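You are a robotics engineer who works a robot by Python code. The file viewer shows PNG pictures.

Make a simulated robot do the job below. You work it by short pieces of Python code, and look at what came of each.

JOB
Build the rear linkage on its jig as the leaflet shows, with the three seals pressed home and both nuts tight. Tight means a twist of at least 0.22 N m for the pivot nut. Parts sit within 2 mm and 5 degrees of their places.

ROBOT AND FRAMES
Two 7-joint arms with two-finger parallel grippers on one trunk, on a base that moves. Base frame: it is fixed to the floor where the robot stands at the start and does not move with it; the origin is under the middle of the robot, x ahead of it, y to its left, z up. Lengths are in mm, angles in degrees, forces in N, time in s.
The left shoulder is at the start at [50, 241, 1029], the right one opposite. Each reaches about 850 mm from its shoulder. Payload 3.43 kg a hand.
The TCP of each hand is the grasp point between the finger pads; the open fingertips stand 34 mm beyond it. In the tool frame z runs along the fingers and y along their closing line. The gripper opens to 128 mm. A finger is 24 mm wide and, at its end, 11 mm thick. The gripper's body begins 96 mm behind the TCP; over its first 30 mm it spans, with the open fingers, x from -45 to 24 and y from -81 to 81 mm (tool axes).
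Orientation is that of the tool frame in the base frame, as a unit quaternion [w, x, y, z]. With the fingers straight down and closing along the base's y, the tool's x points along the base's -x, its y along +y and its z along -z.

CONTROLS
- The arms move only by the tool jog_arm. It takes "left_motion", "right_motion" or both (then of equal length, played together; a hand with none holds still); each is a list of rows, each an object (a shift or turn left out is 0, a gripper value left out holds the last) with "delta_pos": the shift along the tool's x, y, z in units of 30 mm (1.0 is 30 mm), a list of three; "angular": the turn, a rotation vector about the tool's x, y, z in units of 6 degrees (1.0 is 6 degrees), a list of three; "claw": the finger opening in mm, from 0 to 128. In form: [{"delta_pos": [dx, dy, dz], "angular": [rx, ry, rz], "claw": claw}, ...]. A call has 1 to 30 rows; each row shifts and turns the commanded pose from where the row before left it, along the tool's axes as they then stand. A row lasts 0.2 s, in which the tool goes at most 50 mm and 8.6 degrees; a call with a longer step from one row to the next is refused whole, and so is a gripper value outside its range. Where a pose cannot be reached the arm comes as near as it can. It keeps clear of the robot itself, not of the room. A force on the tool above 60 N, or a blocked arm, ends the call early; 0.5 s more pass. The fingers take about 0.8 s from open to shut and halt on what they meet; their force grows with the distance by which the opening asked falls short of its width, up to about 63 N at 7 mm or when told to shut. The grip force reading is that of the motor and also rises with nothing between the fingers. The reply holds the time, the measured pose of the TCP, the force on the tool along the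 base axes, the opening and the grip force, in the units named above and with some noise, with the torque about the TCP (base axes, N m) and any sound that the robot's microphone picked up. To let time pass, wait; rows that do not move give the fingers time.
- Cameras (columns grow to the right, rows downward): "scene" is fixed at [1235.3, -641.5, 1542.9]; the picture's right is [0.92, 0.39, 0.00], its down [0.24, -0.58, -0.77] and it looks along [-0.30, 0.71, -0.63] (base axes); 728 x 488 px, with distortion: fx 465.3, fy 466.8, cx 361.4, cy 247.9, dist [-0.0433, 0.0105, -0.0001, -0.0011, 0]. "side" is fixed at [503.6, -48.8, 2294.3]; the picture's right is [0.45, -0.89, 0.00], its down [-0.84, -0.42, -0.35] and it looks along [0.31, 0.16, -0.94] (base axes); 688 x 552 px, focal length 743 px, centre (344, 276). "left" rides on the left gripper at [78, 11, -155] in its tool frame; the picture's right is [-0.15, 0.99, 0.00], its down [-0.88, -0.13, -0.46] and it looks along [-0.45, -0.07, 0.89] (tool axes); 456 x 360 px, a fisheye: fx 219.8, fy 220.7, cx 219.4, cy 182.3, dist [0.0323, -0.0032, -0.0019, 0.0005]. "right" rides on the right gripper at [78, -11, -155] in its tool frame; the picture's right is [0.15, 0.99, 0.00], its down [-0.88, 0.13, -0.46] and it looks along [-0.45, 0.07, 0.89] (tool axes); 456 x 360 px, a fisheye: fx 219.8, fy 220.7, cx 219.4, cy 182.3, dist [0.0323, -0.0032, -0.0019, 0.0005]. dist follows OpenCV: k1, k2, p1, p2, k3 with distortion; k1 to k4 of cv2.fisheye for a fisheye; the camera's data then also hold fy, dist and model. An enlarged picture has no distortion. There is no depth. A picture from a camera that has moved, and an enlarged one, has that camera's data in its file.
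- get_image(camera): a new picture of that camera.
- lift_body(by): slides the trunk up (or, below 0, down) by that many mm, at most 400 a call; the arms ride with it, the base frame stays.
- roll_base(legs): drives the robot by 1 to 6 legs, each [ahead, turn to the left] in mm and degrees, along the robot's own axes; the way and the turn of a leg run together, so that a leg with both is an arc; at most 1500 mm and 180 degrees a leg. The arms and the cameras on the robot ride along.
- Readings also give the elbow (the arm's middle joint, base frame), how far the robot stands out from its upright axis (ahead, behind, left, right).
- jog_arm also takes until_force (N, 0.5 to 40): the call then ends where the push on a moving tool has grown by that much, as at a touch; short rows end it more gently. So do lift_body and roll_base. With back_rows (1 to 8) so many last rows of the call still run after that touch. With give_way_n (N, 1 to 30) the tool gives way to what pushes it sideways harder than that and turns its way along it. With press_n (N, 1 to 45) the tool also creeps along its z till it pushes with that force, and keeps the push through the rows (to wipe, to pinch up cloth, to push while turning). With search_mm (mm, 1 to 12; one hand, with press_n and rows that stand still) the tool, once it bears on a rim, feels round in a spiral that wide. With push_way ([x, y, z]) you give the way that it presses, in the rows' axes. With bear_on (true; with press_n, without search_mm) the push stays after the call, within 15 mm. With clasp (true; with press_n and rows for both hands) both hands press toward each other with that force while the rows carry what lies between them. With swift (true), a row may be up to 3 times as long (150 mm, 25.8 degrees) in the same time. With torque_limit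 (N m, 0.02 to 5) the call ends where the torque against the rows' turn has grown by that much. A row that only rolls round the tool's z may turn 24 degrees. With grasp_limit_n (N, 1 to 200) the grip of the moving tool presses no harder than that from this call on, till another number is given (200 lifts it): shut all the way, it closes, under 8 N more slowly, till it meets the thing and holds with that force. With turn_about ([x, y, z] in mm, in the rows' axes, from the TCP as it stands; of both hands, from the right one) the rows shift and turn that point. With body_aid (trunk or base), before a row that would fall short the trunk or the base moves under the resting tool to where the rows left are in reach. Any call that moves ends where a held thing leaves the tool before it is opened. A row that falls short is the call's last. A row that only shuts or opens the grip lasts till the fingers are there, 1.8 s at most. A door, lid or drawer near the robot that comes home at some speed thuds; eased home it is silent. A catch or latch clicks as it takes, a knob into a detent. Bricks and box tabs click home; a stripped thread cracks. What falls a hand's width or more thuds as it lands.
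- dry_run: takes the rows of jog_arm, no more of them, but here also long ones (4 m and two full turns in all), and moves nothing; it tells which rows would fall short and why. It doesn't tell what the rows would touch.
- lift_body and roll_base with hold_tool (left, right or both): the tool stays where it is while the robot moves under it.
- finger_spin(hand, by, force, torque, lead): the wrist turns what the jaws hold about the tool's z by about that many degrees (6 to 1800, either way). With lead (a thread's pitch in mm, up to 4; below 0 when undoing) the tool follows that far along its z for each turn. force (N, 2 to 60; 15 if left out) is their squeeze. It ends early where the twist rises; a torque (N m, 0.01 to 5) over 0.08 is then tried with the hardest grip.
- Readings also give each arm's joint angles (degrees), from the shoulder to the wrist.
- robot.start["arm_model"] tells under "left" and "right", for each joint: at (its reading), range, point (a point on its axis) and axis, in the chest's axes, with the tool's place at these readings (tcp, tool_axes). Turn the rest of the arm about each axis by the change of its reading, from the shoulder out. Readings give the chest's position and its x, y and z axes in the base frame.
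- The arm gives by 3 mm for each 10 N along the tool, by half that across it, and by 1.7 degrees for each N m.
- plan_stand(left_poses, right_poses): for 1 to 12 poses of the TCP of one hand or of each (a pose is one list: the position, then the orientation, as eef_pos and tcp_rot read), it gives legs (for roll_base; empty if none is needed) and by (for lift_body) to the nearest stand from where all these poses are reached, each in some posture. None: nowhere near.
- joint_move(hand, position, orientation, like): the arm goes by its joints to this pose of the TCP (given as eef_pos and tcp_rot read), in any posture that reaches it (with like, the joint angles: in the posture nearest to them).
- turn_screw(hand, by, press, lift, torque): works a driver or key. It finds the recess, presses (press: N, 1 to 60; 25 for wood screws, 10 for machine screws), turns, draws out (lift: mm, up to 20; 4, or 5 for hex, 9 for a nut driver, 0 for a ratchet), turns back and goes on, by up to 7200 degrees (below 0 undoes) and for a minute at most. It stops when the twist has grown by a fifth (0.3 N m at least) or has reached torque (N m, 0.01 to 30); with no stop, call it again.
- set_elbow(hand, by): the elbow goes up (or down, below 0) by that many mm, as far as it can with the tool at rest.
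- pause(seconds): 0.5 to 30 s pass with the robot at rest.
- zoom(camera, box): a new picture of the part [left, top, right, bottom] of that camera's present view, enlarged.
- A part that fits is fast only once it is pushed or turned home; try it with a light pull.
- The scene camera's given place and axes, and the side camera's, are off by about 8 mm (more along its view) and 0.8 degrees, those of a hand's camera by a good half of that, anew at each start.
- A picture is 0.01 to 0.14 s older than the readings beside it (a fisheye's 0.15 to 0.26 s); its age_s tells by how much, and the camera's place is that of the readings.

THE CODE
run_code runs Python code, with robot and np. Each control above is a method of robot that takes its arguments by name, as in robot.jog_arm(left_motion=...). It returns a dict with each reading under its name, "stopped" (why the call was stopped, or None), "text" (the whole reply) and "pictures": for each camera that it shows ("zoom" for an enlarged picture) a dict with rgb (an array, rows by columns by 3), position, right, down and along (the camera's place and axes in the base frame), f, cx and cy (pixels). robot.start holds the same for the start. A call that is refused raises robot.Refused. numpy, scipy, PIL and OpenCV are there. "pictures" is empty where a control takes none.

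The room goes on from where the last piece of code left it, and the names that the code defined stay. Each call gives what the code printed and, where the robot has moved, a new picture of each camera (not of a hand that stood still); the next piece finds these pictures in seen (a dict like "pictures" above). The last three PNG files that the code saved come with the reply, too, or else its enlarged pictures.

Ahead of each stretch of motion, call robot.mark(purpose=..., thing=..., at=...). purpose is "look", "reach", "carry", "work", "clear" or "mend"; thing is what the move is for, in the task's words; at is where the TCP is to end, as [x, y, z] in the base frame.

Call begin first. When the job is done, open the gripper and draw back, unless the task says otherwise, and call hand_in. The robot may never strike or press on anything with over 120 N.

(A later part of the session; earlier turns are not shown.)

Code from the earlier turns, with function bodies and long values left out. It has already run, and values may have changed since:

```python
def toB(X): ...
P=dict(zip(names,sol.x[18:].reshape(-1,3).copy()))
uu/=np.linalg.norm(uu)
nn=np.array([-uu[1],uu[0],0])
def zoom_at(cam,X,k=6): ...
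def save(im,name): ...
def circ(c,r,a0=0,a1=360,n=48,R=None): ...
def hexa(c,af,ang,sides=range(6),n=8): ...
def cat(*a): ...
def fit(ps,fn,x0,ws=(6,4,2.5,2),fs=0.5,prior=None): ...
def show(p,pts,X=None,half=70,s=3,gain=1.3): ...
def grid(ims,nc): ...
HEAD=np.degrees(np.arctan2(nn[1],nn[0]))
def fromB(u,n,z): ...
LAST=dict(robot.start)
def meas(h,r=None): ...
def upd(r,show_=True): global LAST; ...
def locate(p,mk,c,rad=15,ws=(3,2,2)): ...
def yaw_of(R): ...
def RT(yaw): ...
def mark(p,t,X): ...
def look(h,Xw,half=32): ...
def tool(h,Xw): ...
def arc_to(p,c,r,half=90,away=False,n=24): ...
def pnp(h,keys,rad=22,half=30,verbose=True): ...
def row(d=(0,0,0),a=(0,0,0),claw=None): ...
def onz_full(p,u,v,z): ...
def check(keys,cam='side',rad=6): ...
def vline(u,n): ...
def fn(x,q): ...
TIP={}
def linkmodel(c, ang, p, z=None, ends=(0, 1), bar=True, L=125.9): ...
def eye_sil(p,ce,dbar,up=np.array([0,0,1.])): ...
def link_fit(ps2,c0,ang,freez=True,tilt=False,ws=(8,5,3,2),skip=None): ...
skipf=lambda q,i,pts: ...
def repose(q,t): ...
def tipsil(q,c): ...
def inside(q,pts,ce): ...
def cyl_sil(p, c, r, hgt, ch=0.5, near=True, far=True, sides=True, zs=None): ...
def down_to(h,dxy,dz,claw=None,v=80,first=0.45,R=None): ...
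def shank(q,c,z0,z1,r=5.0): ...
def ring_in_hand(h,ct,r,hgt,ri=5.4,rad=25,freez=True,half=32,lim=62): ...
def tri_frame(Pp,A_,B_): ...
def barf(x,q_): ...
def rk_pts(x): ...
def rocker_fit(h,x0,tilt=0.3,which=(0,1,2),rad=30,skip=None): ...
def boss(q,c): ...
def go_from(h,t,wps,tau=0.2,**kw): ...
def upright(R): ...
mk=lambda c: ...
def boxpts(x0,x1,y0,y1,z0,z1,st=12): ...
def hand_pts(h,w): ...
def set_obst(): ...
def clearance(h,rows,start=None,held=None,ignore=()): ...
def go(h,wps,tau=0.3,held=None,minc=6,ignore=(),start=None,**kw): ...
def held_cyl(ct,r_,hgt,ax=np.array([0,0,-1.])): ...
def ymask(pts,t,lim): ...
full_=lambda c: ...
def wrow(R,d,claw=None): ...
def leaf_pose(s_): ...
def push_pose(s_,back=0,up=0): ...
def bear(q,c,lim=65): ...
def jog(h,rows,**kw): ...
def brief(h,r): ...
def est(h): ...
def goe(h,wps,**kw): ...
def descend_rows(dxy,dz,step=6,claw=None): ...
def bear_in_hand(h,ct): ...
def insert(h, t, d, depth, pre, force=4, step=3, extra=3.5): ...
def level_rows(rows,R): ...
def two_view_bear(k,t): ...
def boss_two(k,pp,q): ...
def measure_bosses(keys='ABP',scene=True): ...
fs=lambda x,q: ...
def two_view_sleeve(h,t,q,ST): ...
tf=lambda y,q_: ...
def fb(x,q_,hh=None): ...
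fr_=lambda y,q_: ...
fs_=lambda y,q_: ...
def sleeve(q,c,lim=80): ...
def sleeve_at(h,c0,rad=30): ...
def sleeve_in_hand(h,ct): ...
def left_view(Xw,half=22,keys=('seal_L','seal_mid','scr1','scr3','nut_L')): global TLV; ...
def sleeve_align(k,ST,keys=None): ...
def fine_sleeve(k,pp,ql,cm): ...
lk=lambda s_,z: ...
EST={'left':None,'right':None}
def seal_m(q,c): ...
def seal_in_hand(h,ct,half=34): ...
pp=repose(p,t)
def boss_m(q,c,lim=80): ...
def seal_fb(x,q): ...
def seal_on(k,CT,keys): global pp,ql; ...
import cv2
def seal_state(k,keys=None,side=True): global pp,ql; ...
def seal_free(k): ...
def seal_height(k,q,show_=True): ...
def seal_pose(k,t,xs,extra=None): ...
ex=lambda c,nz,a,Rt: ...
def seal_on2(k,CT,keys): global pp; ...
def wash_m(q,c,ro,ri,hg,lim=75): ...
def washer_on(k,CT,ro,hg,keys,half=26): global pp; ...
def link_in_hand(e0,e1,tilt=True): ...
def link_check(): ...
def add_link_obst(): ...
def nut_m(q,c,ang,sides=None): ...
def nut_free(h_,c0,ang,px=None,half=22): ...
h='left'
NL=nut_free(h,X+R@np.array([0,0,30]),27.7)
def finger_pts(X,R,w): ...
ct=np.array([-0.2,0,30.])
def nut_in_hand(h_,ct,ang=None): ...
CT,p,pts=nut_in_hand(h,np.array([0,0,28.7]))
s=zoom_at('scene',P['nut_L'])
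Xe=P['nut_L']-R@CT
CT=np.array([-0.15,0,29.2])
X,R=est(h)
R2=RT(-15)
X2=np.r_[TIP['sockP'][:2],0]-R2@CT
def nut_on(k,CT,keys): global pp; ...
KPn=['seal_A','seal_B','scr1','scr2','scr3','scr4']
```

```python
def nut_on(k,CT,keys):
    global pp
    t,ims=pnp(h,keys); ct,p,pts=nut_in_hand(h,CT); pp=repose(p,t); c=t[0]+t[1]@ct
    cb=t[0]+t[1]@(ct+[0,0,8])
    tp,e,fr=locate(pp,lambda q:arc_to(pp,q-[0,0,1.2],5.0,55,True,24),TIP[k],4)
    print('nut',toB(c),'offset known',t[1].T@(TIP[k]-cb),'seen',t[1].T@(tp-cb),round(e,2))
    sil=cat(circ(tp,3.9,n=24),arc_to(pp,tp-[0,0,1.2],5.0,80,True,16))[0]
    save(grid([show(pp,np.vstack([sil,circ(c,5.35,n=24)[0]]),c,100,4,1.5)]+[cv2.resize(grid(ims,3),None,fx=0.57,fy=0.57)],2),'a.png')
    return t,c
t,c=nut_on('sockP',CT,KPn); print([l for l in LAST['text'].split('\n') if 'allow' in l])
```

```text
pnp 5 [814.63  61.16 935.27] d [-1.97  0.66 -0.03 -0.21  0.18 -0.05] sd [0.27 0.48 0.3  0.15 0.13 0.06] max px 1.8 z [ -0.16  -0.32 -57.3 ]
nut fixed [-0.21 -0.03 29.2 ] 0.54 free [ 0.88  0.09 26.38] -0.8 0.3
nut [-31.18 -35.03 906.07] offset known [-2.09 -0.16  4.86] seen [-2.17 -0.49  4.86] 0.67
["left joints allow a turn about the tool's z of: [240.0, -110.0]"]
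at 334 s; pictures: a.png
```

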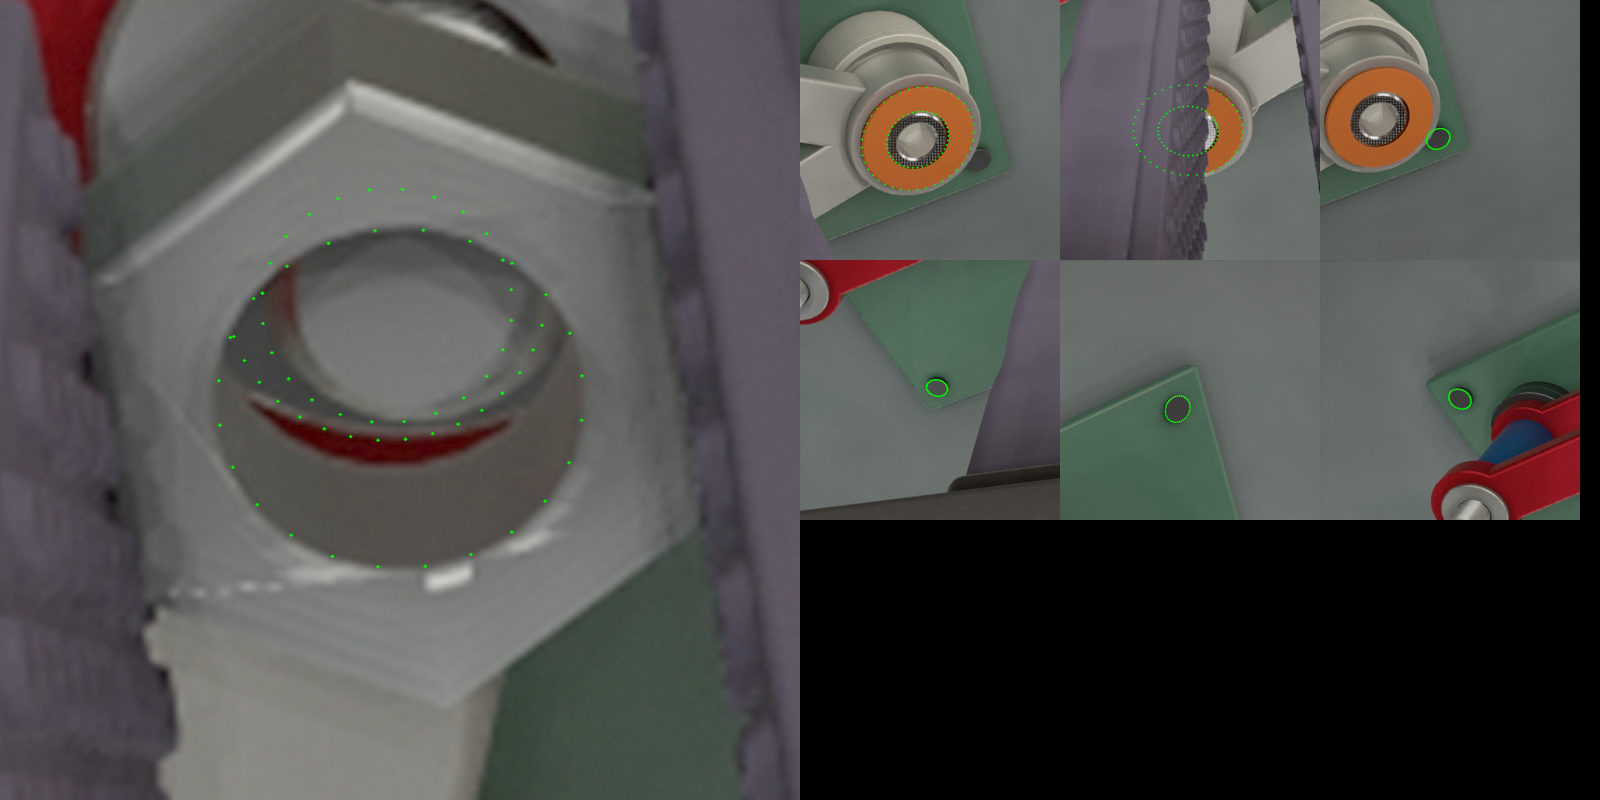

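```python
r=jog(h,[row((-1.75,0.05,1.6)),row((0,0,1.4)),row((0,0,0.8))],until_force=3)
def nut_on(k,CT,keys):
    global pp
    t,ims=pnp(h,keys); ct,p,pts=nut_in_hand(h,CT); pp=repose(p,t); c=t[0]+t[1]@ct
    cb=t[0]+t[1]@(ct+[0,0,8])
    tp,e,fr=locate(pp,lambda q:arc_to(pp,q,3.5,110,True,24),TIP[k],6)
    print('nut',toB(c),'offset known',t[1].T@(TIP[k]-cb),'seen',t[1].T@(tp-cb),round(e,2),'tilt',t[1][:2,2]*57.3)
    sil=cat(circ(tp,3.5,n=24),arc_to(pp,tp-[0,0,1.4],5.0,80,True,16))[0]
    save(grid([show(pp,np.vstack([sil,circ(c,5.35,n=24)[0]]),c,100,4,1.5),show(pp,sil[:1],c,100,4,2.0)],2),'a.png')
    return t,c
t,c=nut_on('sockP',CT,['seal_A','scr2','scr3','scr4'])
```

```text
t 334.7 left B [-30.58 -32.12 931.9 ] yaw -15.3 z [ 0.02 -0.11] F [-0.3, 0.5, 0.7] T [0.01, -0.04, -0.01] w 16.2 g 30.1 q [103  28 -92 114 103 -90  66] 
pnp 4 [816.75  62.19 930.89] d [-0.65 -0.21 -1.01 -0.14  0.29 -0.07] sd [0.18 0.44 0.23 0.17 0.08 0.05] max px 2.9 z [ -0.27  -0.26 -57.3 ]
nut fixed [-0.24 -0.03 29.2 ] 0.51 free [ 0.81  0.08 26.55] -0.9 0.38
nut [-30.71 -32.73 901.69] offset known [ 0.26 -0.35  0.49] seen [-0.28  0.27  0.49] 0.36 tilt [-0.27 -0.26]
at 335 s; pictures: scene, left, side, a.png
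```

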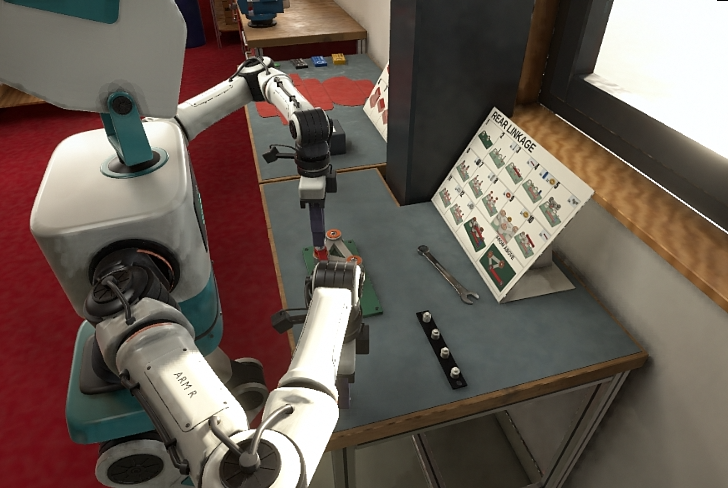

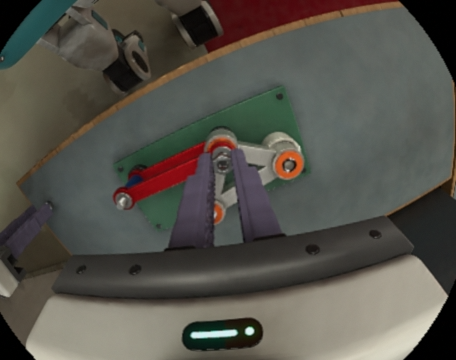

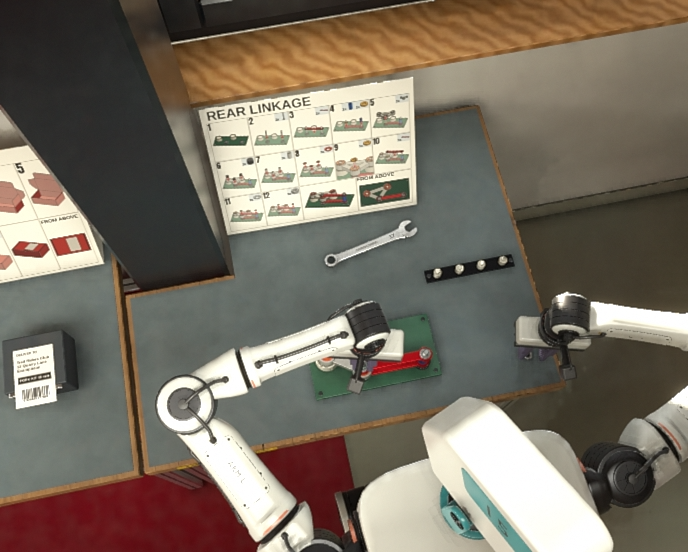

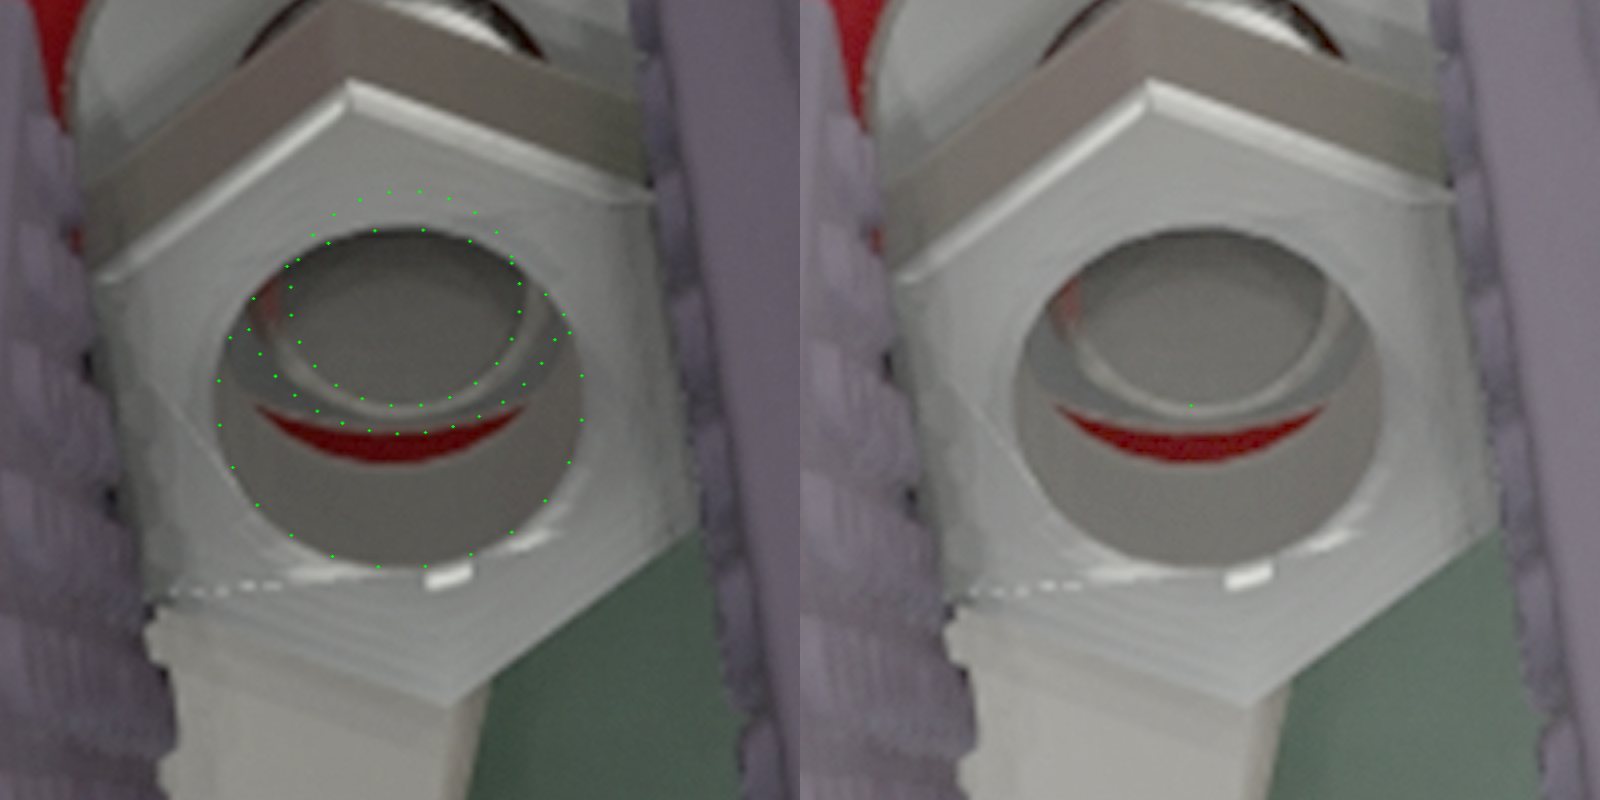

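```python
z0=meas(h)[0][2]
r=jog(h,[row((0,0.2,0.8))]+[row((0,0,0.9))]*7,until_force=4); print('down',z0-meas(h)[0][2])
t,c=nut_on('sockP',CT,['seal_A','scr2','scr3','scr4'])
```

```text
t 336.6 left B [-31.13 -31.69 923.6 ] yaw -15.3 z [ 0.02 -0.11] F [0.4, 0.5, -0.7] T [-0.02, -0.02, 0.01] w 16.2 g 29.7 q [102  28 -92 114 102 -89  66] 
down 8.299999999999955
pnp 3 [816.87  62.6  924.66] d [-0.53 -0.5   1.06 -0.71  0.55  0.  ] sd [0.27 0.55 0.18 0.29 0.13 0.04] max px 0.4 z [ -0.53  -0.82 -57.29]
nut fixed [-0.22 -0.04 29.2 ] 0.48 free [ 1.88  0.13 23.83] -0.4 0.57
nut [-30.81 -32.68 895.46] offset known [ 0.3  -0.45 -5.72] seen [-0.33 -0.21 -5.74] 0.32 tilt [-0.53 -0.82]
at 337 s; pictures: scene, left, side, a.png
```

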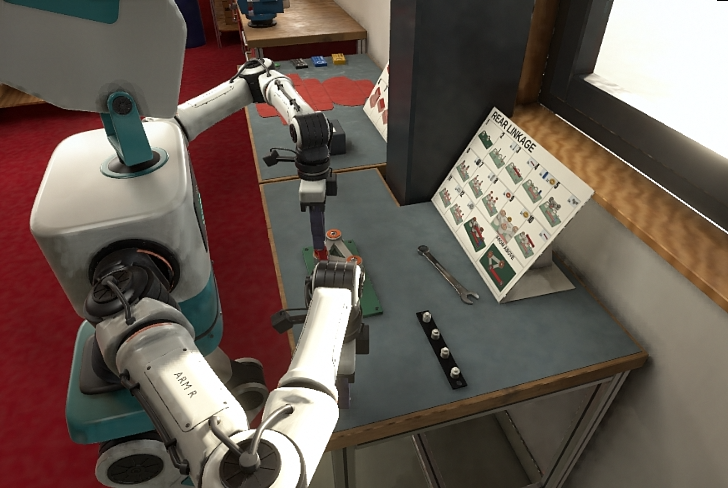

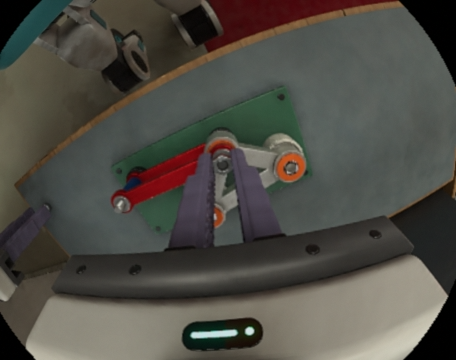

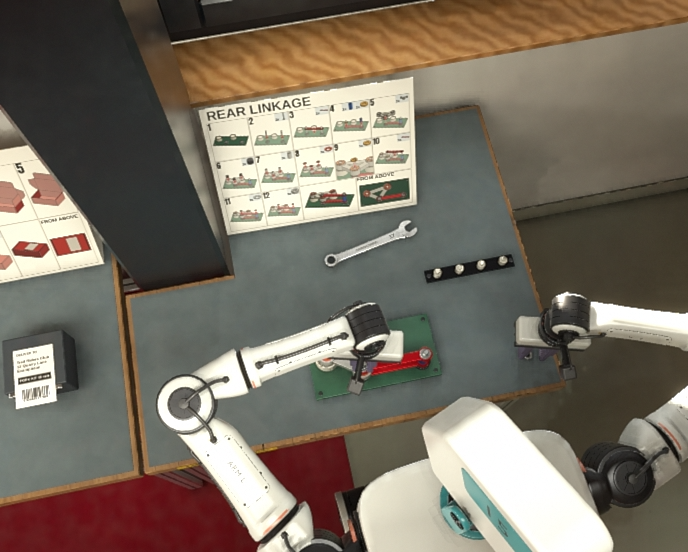

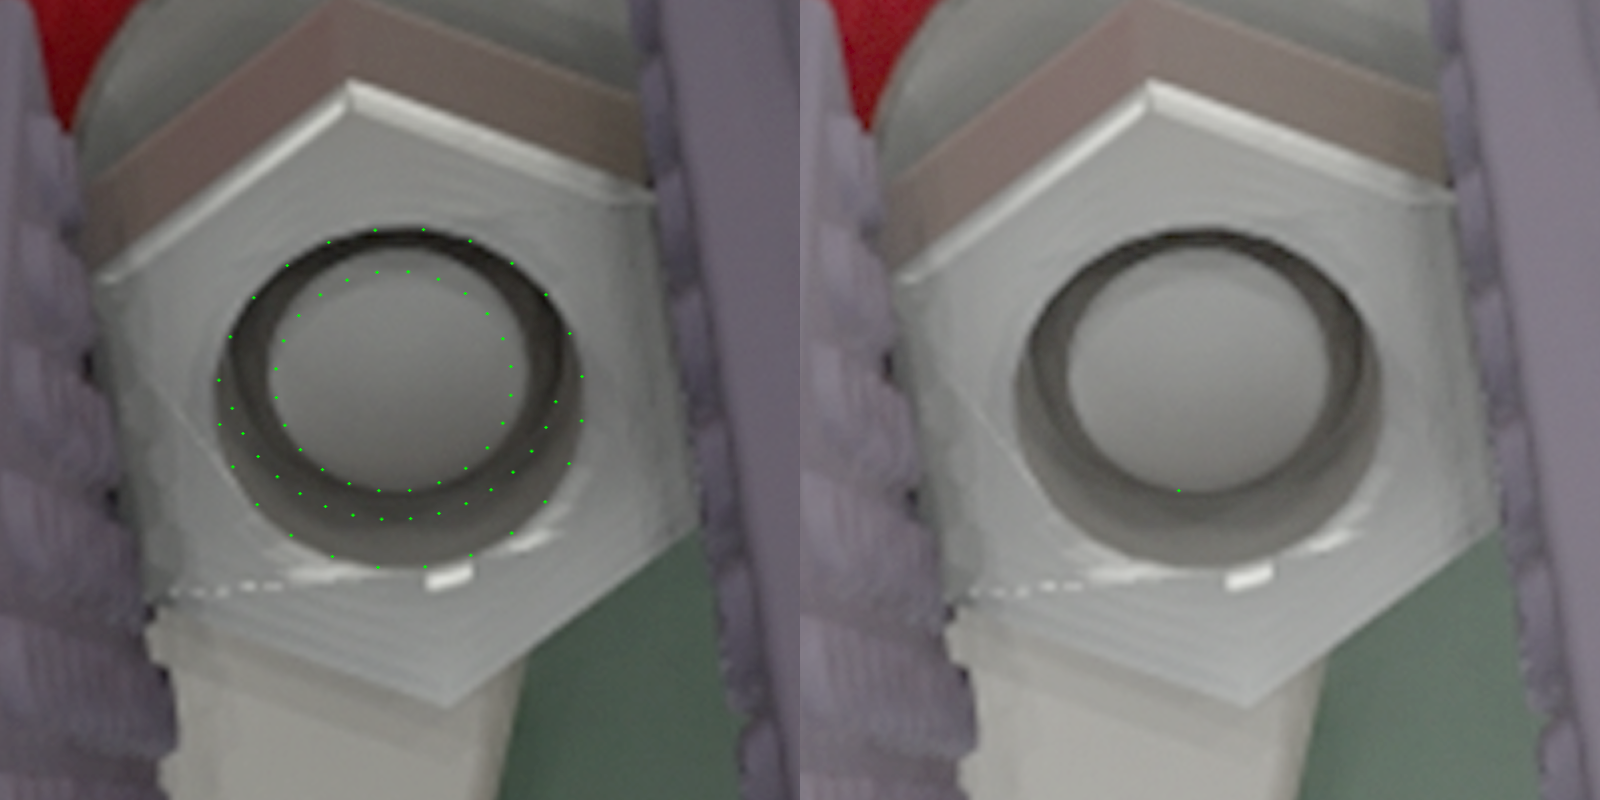

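```python
z0=meas(h)[0][2]
r=jog(h,[row((0,0,1.0))]*9,until_force=4); print('down',z0-meas(h)[0][2]); 
t,c=nut_on('sockP',CT,['seal_A','scr2','scr3','scr4'])
s=zoom_at('scene',TIP['sockP']); save(show(s,np.vstack([finger_pts(t[0],t[1],17),circ(TIP['sockP']-[0,0,12.2],10.6,n=20)[0]]),TIP['sockP']-[0,0,8],70,5,1.5),'b.png')
```

```text
t 338.1 left B [-31.56 -31.6  922.8 ] yaw -15.3 z [ 0.02 -0.11] F [0.9, 0.9, 0.9] T [0.02, 0.02, -0.02] w 16.2 g 30.2 q [102  28 -92 114 101 -89  66] STOP
  > stopped in row 5 (
down 0.8000000000000682
pnp 4 [816.8   62.04 921.43] d [-0.4  -1.46 -1.37  0.06  0.28 -0.05] sd [0.14 0.31 0.21 0.13 0.07 0.04] max px 3.4 z [ -0.26  -0.05 -57.3 ]
nut fixed [-0.19 -0.03 29.2 ] 0.47 free [ 1.97  0.13 23.66] -0.2 0.37
nut [-30.65 -32.76 892.23] offset known [ 0.31 -0.3  -8.97] seen [ 0.29 -0.14 -8.97] 0.28 tilt [-0.26 -0.05]
at 338 s; pictures: scene, side, a.png, b.png
```

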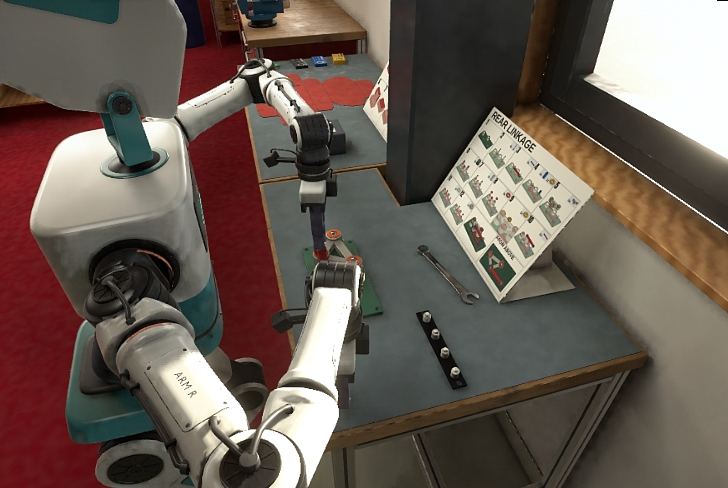

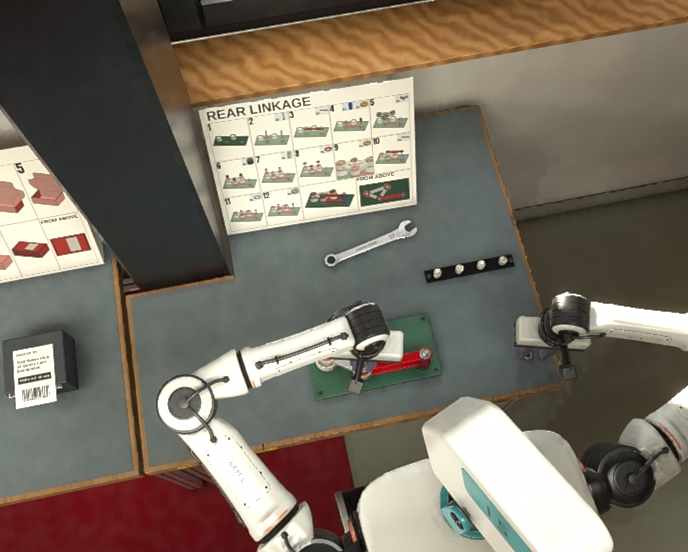

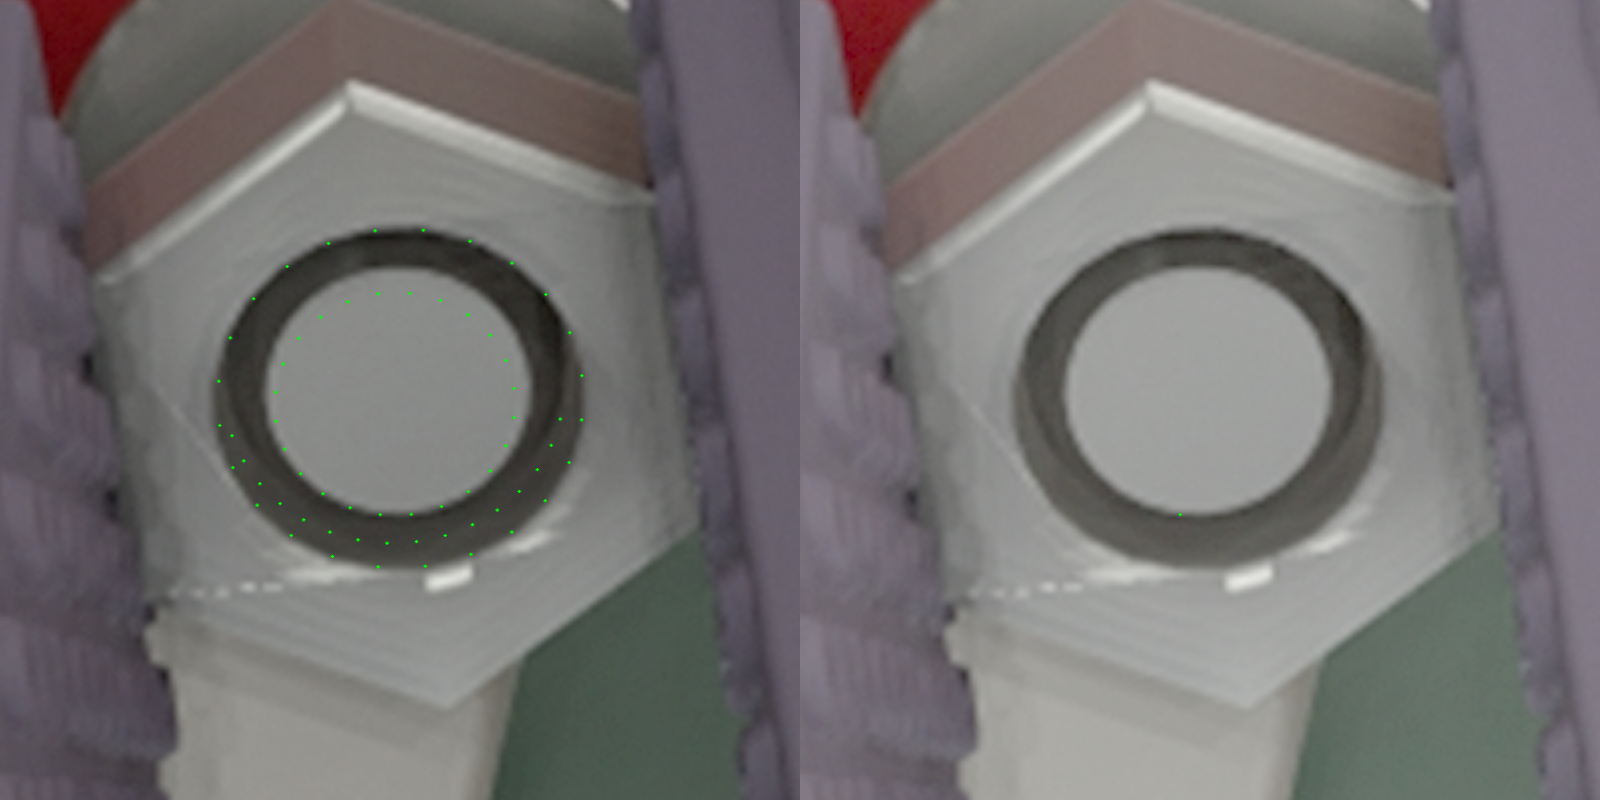

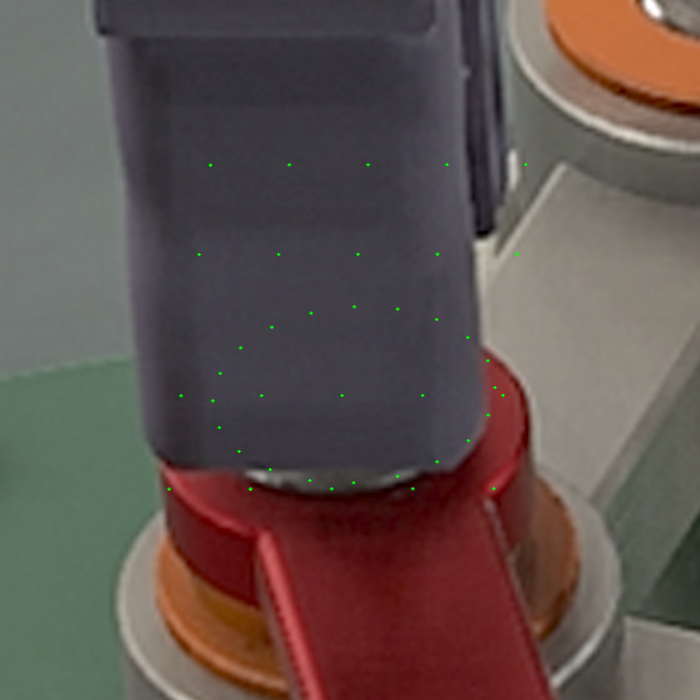

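```python
X,R=meas(h); mark('work','pivot nut',X-[0,0,4])
r=jog(h,[row((0,0,0.4))],grasp_limit_n=200)
r=robot.finger_spin(hand='left',by=1440,force=15,torque=0.35,lead=1.5); upd(r)
print(r['text'][:1800])
```

```text
t 338.7 left B [-31.66 -32.03 922.8 ] yaw -15.3 z [0.09 0.14] F [1.0, 1.4, -0.4] T [0.07, -0.1, 0.03] w 15.9 g 62.7 q [102  28 -92 114 101 -89  66] 
time: 397.5
left_eef_pos: [818.7, 62.3, 921.1]
left_tcp_rot: [-0.004, 0.989, -0.15, 0.003]
left_wrist_force: [-0.2, 0.1, 0.5]
left_mean force: [0.19, 0.16, -0.04]
left_torque: [-0.03, -0.02, 0.02]
left_width: 26.4
left_grasp_force: 0.1
left_joint angles: [78.8, 23.9, -67.4, 114.2, 87.1, -110.6, -152.3]
left_elbow: [604.4, 245.7, 1051.1]
right_eef_pos: [1008.2, -227.9, 855.6]
right_tcp_rot: [0.0, -0.196, 0.981, 0.003]
right_wrist_force: [-0.2, -0.3, -0.6]
right_mean force: [0.02, -0.12, 0.02]
right_torque: [-0.01, 0.0, 0.02]
right_width: 30.7
right_grasp_force: 0.0
right_joint angles: [103.7, 72.2, -107.1, 136.4, -90.0, 83.9, -96.2]
right_elbow: [1074.6, -518.3, 1122.7]
trunk travel left (down, up): [-272.0, 129.0]
robot x, y, heading: [596.0, -237.8, 43.0]
stands out: [437.0, 280.0, 414.0, 593.0]
chest position: [594.6, -240.3, 1101.2]
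chest axes: [[0.7334, 0.6798, 0.0], [-0.6798, 0.7334, 0.0], [0.0, 0.0, 1.0]]
stops so far: 1, the hardest at 65 N
fingers rolled: 1120.0
strokes: 7
time: 397.5
left_eef_pos: [818.7, 62.3, 921.1]
left_tcp_rot: [-0.004, 0.989, -0.15, 0.003]
left_wrist_force: [-0.2, 0.1, 0.5]
left_mean force: [0.19, 0.16, -0.04]
left_torque: [-0.03, -0.02, 0.02]
left_width: 26.4
left_grasp_force: 0.1
left_joint angles: [78.8, 23.9, -67.4, 114.2, 87.1, -110.6, -152.3]
left_elbow: [604.4, 245.7, 1051.1]
right_eef_pos: [1008.2, -227.9, 855.6]
right_tcp_rot: [0.0, -0.196, 0.981, 0.003]
right_wrist_force: [-0.2, -0.3, -0.6]
right_mean force: [0.02, -0.12, 0.02]
right_torque: [-0.01, 0.0, 0.02]
right_width: 30.7
right_grasp_force: 0.0
right_joint angles: [103.7, 72.2, -107.1, 136.4, -90.0, 83.9, -96.2]
right_elbow: [1074.6, -518.3, 1122.7]
trunk travel left (down, up): [-272.0, 129.0]
robot x, y, heading: [596.0, -237.8, 43.0]
stands out: [437.0, 280.0, 414.0, 593.0]
chest position: [594.6, -240.3, 1101.2]
chest axes: [[0.7334, 0.6798, 0.0], [-0.6798, 0.7334, 0.0], [0.0, 0.0, 1.0]]
stops so far: 1, the hardest at 65 N
fingers rolled: 1120.0
strokes: 7
at 398 s; pictures: scene, left, side
```

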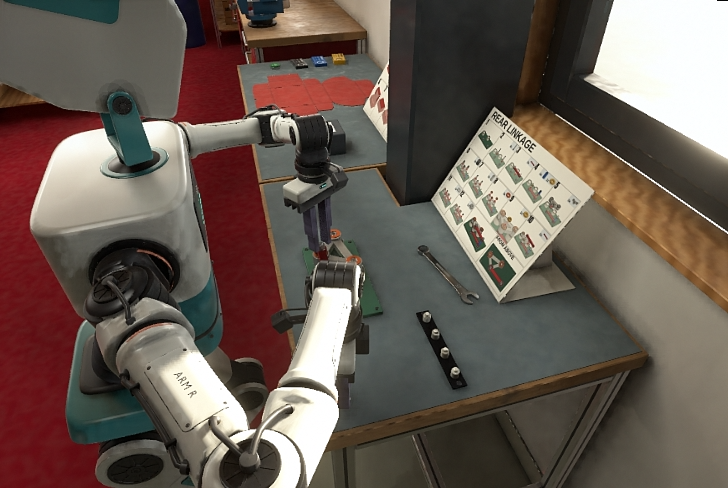

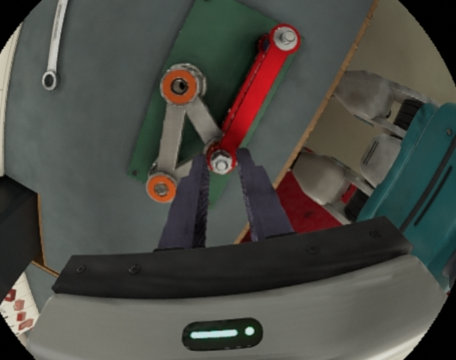

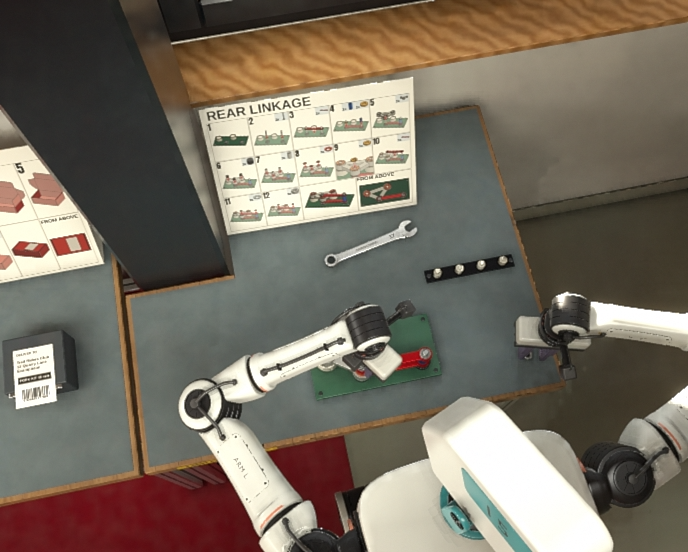

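```python
print({k:v for k,v in r.items() if k not in ('text','pictures')}); print(r['text'][-700:])
EST[h]=None
t,ims=pnp(h,['seal_A','seal_B','scr1','scr2','scr3','scr4']); print(toB(t[0]),yaw_of(t[1]))
p=repose(look(h,TIP['sockP']-[0,0,5],22),t)
s=zoom_at('scene',TIP['sockP'])
save(grid([show(p,circ(TIP['sockP'],3.9,n=16)[0],TIP['sockP']-[0,0,5],180,2,1.5),show(s,circ(TIP['sockP']-[0,0,12.2],10.6,n=20)[0],TIP['sockP']-[0,0,8],72,5,1.5)],2),'a.png')
```

```text
{'stopped': None, 'time': 397.5, 'left_eef_pos': [818.7, 62.3, 921.1], 'left_tcp_rot': [-0.004, 0.989, -0.15, 0.003], 'left_wrist_force': [-0.2, 0.1, 0.5], 'left_mean force': [0.19, 0.16, -0.04], 'left_torque': [-0.03, -0.02, 0.02], 'left_width': 26.4, 'left_grasp_force': 0.1, 'left_joint angles': [78.8, 23.9, -67.4, 114.2, 87.1, -110.6, -152.3], 'left_elbow': [604.4, 245.7, 1051.1], 'right_eef_pos': [1008.2, -227.9, 855.6], 'right_tcp_rot': [0.0, -0.196, 0.981, 0.003], 'right_wrist_force': [-0.2, -0.3, -0.6], 'right_mean force': [0.02, -0.12, 0.02], 'right_torque': [-0.01, 0.0, 0.02], 'right_width': 30.7, 'right_grasp_force': 0.0, 'right_joint angles': [103.7, 72.2, -107.1, 136.4, -90.0, 83.9, -96.2], 'right_elbow': [1074.6, -518.3, 1122.7], 'trunk travel left (down, up)': [-272.0, 129.0], 'robot x, y, heading': [596.0, -237.8, 43.0], 'stands out': [437.0, 280.0, 414.0, 593.0], 'chest position': [594.6, -240.3, 1101.2], 'chest axes': [[0.7334, 0.6798, 0.0], [-0.6798, 0.7334, 0.0], [0.0, 0.0, 1.0]], 'stops so far': '1, the hardest at 65 N', 'fingers rolled': 1120.0, 'strokes': 7}
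 -152.3]
left_elbow: [604.4, 245.7, 1051.1]
right_eef_pos: [1008.2, -227.9, 855.6]
right_tcp_rot: [0.0, -0.196, 0.981, 0.003]
right_wrist_force: [-0.2, -0.3, -0.6]
right_mean force: [0.02, -0.12, 0.02]
right_torque: [-0.01, 0.0, 0.02]
right_width: 30.7
right_grasp_force: 0.0
right_joint angles: [103.7, 72.2, -107.1, 136.4, -90.0, 83.9, -96.2]
right_elbow: [1074.6, -518.3, 1122.7]
trunk travel left (down, up): [-272.0, 129.0]
robot x, y, heading: [596.0, -237.8, 43.0]
stands out: [437.0, 280.0, 414.0, 593.0]
chest position: [594.6, -240.3, 1101.2]
chest axes: [[0.7334, 0.6798, 0.0], [-0.6798, 0.7334, 0.0], [0.0, 0.0, 1.0]]
stops so far: 1, the hardest at 65 N
fingers rolled: 1120.0
strokes: 7
pnp 3 [816.54  61.24 918.75] d [-2.16 -1.06 -2.35 -0.42  0.43  0.26] sd [0.15 0.11 0.43 0.1  0.11 0.04] max px 0.1 z [ -0.03  -0.02 -57.3 ]
[-30.2  -33.52 918.75] 124.54912335069804
at 398 s; pictures: a.png
```

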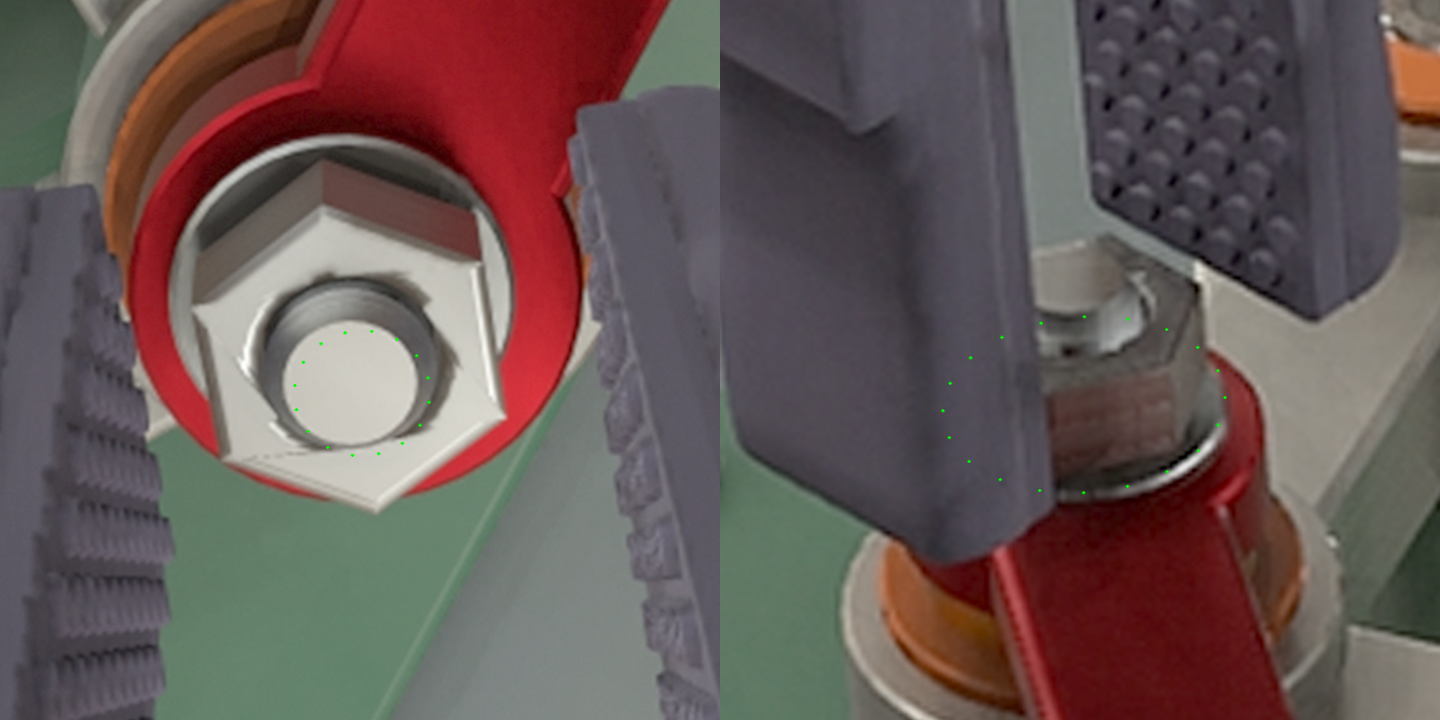

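```python
def nut_height(k,p,ang,z0=890,s=None):
    tp,e,fr=locate(p,lambda q:circ(q,3.9,n=24),TIP[k],15)
    out=[]
    for zz in (888.5,890,891.5):
        x,e2,n=fit(p,lambda x,q:cat(hexa(np.r_[tp[:2],x[0]-0.4],17.1,x[1]),arc_to(q,np.r_[tp[:2],x[0]],5.35,70,False,16)),np.array([zz,ang]),ws=(4,3,2)); out.append((round(e2,2),round(x[0],2),round(x[1],1)))
    print('tip',toB(tp),round(e,2),out); e2,z,a=min(out)
    w,e3,fr=locate(p,lambda q:arc_to(p,q-[0,0,1.7],10.6,70,False,24),np.r_[tp[:2],881],3); print('washer',toB(w),round(e3,2))
    c=np.r_[tp[:2],z]; ov=np.vstack([nut_m(p,c,a)[0],circ(tp,3.9,n=16)[0]])
    ims=[show(p,ov,c,180,2,1.5)]
    if s is not None: ims.append(show(s,np.vstack([hexa(c,17,a,n=4)[0],hexa(c-[0,0,8],17,a,n=4)[0]]),c-[0,0,4],72,5,1.5))
    save(grid(ims,2),'a.png'); return z,a
z,a=nut_height('sockP',p,HEAD+90+yaw_of(t[1]),s=s)
```

```text
tip [-30.17 -32.25 893.2 ] 0.44 [(0.34, np.float64(890.28), np.float64(253.1)), (0.27, np.float64(890.32), np.float64(253.2)), (0.64, np.float64(892.04), np.float64(252.2))]
washer [-30.56 -32.13 881.  ] 0.03
at 398 s; pictures: a.png
```

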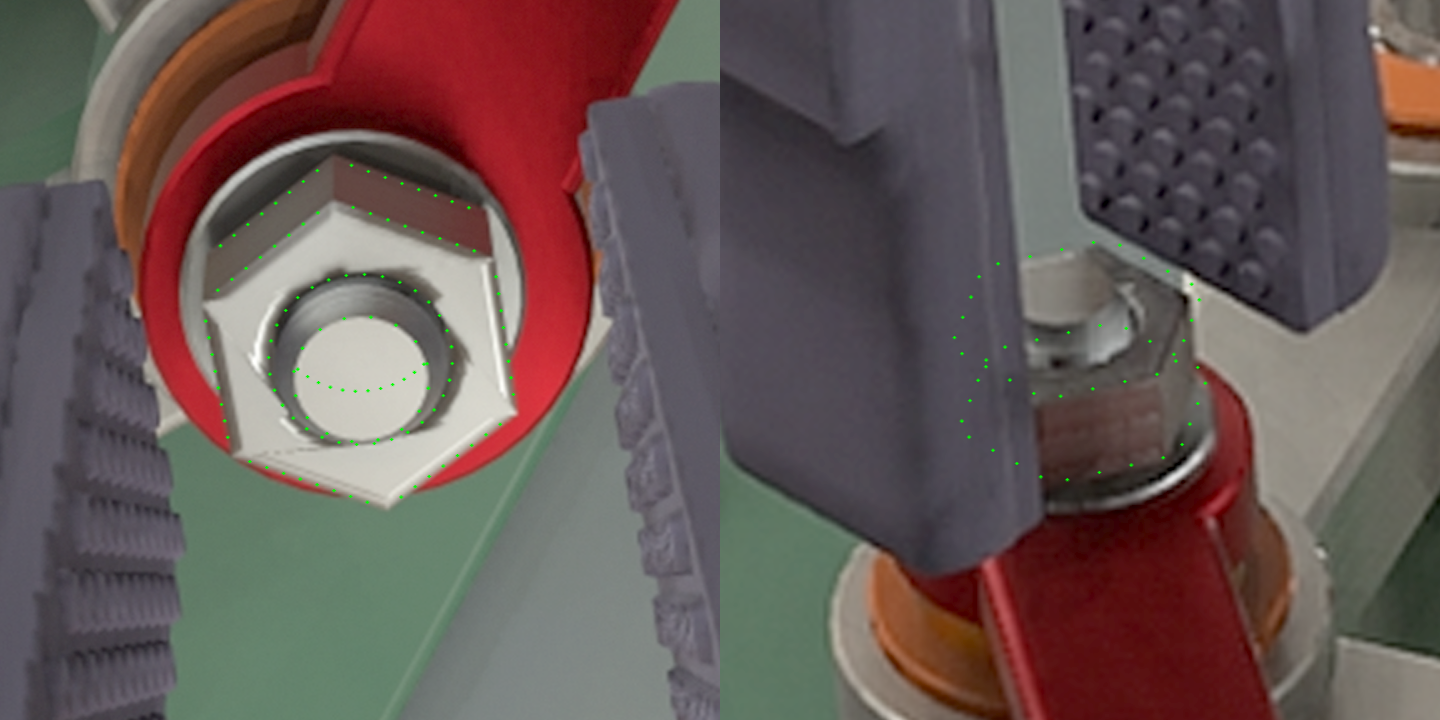

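```python
r=robot.finger_spin(hand='left',by=900,force=15,torque=0.35,lead=1.5); upd(r); EST[h]=None
print({k:v for k,v in r.items() if k not in ('text','pictures') and not k.startswith('right')})
```

```text
time: 452.2
left_eef_pos: [818.2, 63.1, 918.4]
left_tcp_rot: [0.0, 0.945, 0.327, 0.007]
left_wrist_force: [0.2, 0.0, -0.8]
left_mean force: [-0.01, 0.25, -0.15]
left_torque: [-0.01, 0.0, 0.03]
left_width: 26.9
left_grasp_force: 0.1
left_joint angles: [76.4, 23.5, -65.2, 114.5, 85.4, -112.2, -97.4]
left_elbow: [605.7, 244.5, 1041.2]
right_eef_pos: [1008.2, -227.9, 855.6]
right_tcp_rot: [0.0, -0.196, 0.981, 0.003]
right_wrist_force: [-0.4, 0.7, 0.0]
right_mean force: [0.1, 0.02, -0.25]
right_torque: [-0.01, 0.0, -0.03]
right_width: 30.7
right_grasp_force: 0.0
right_joint angles: [103.7, 72.2, -107.1, 136.4, -90.0, 83.9, -96.2]
right_elbow: [1074.6, -518.3, 1122.7]
trunk travel left (down, up): [-272.0, 129.0]
robot x, y, heading: [596.0, -237.8, 43.0]
stands out: [468.0, 280.0, 413.0, 593.0]
chest position: [594.6, -240.3, 1101.2]
chest axes: [[0.7334, 0.6798, 0.0], [-0.6798, 0.7334, 0.0], [0.0, 0.0, 1.0]]
stops so far: 1, the hardest at 65 N
fingers rolled: 659.0
strokes: 6
stopped: the twist at the wrist rose to the torque asked for
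{'stopped': 'the twist at the wrist rose to the torque asked for', 'time': 452.2, 'left_eef_pos': [818.2, 63.1, 918.4], 'left_tcp_rot': [0.0, 0.945, 0.327, 0.007], 'left_wrist_force': [0.2, 0.0, -0.8], 'left_mean force': [-0.01, 0.25, -0.15], 'left_torque': [-0.01, 0.0, 0.03], 'left_width': 26.9, 'left_grasp_force': 0.1, 'left_joint angles': [76.4, 23.5, -65.2, 114.5, 85.4, -112.2, -97.4], 'left_elbow': [605.7, 244.5, 1041.2], 'trunk travel left (down, up)': [-272.0, 129.0], 'robot x, y, heading': [596.0, -237.8, 43.0], 'stands out': [468.0, 280.0, 413.0, 593.0], 'chest position': [594.6, -240.3, 1101.2], 'chest axes': [[0.7334, 0.6798, 0.0], [-0.6798, 0.7334, 0.0], [0.0, 0.0, 1.0]], 'stops so far': '1, the hardest at 65 N', 'fingers rolled': 659.0, 'strokes': 6}
at 452 s; pictures: scene, left, side
```

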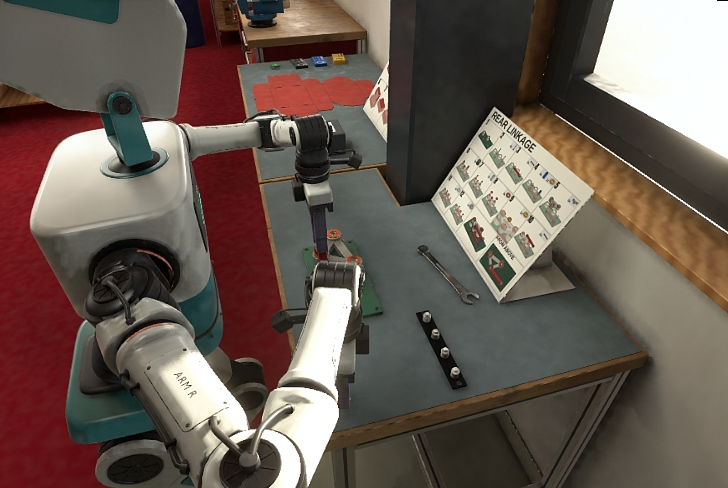

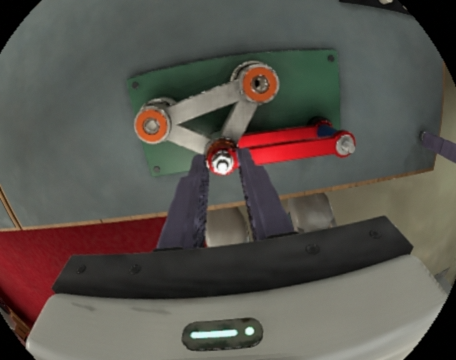

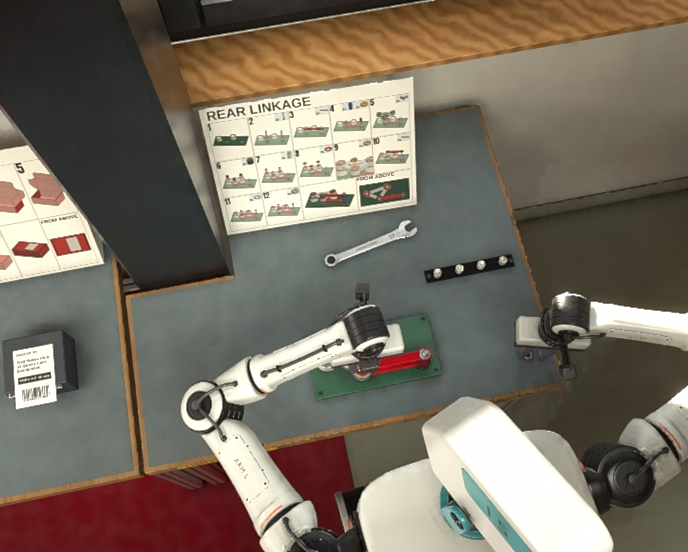

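```python
t,ims=pnp(h,['seal_A','seal_B','scr1','scr2','scr3','scr4']); print(toB(t[0]),yaw_of(t[1]))
p=repose(look(h,TIP['sockP']-[0,0,5],22),t); s=zoom_at('scene',TIP['sockP'])
save(grid([show(p,circ(TIP['sockP'],3.9,n=16)[0],TIP['sockP']-[0,0,5],180,2,1.5),show(s,circ(TIP['sockP']-[0,0,12.2],10.6,n=20)[0],TIP['sockP']-[0,0,8],72,5,1.5)],2),'b.png')
z,a=nut_height('sockP',p,HEAD+90+yaw_of(t[1]),s=s)
```

```text
pnp 4 [816.71  61.87 916.91] d [-1.49 -1.23 -1.49 -0.53  0.25  0.05] sd [0.15 0.2  0.16 0.13 0.1  0.06] max px 4.4 z [  0.51  -0.27 -57.3 ]
[-30.59 -32.99 916.91] 179.77258925373621
tip [-30.39 -32.26 893.2 ] 0.26 [(0.53, np.float64(887.84), np.float64(309.6)), (0.17, np.float64(889.07), np.float64(309.0)), (0.51, np.float64(891.12), np.float64(309.1))]
washer [-30.23 -33.11 881.  ] 0.06
at 452 s; pictures: b.png, a.png
```

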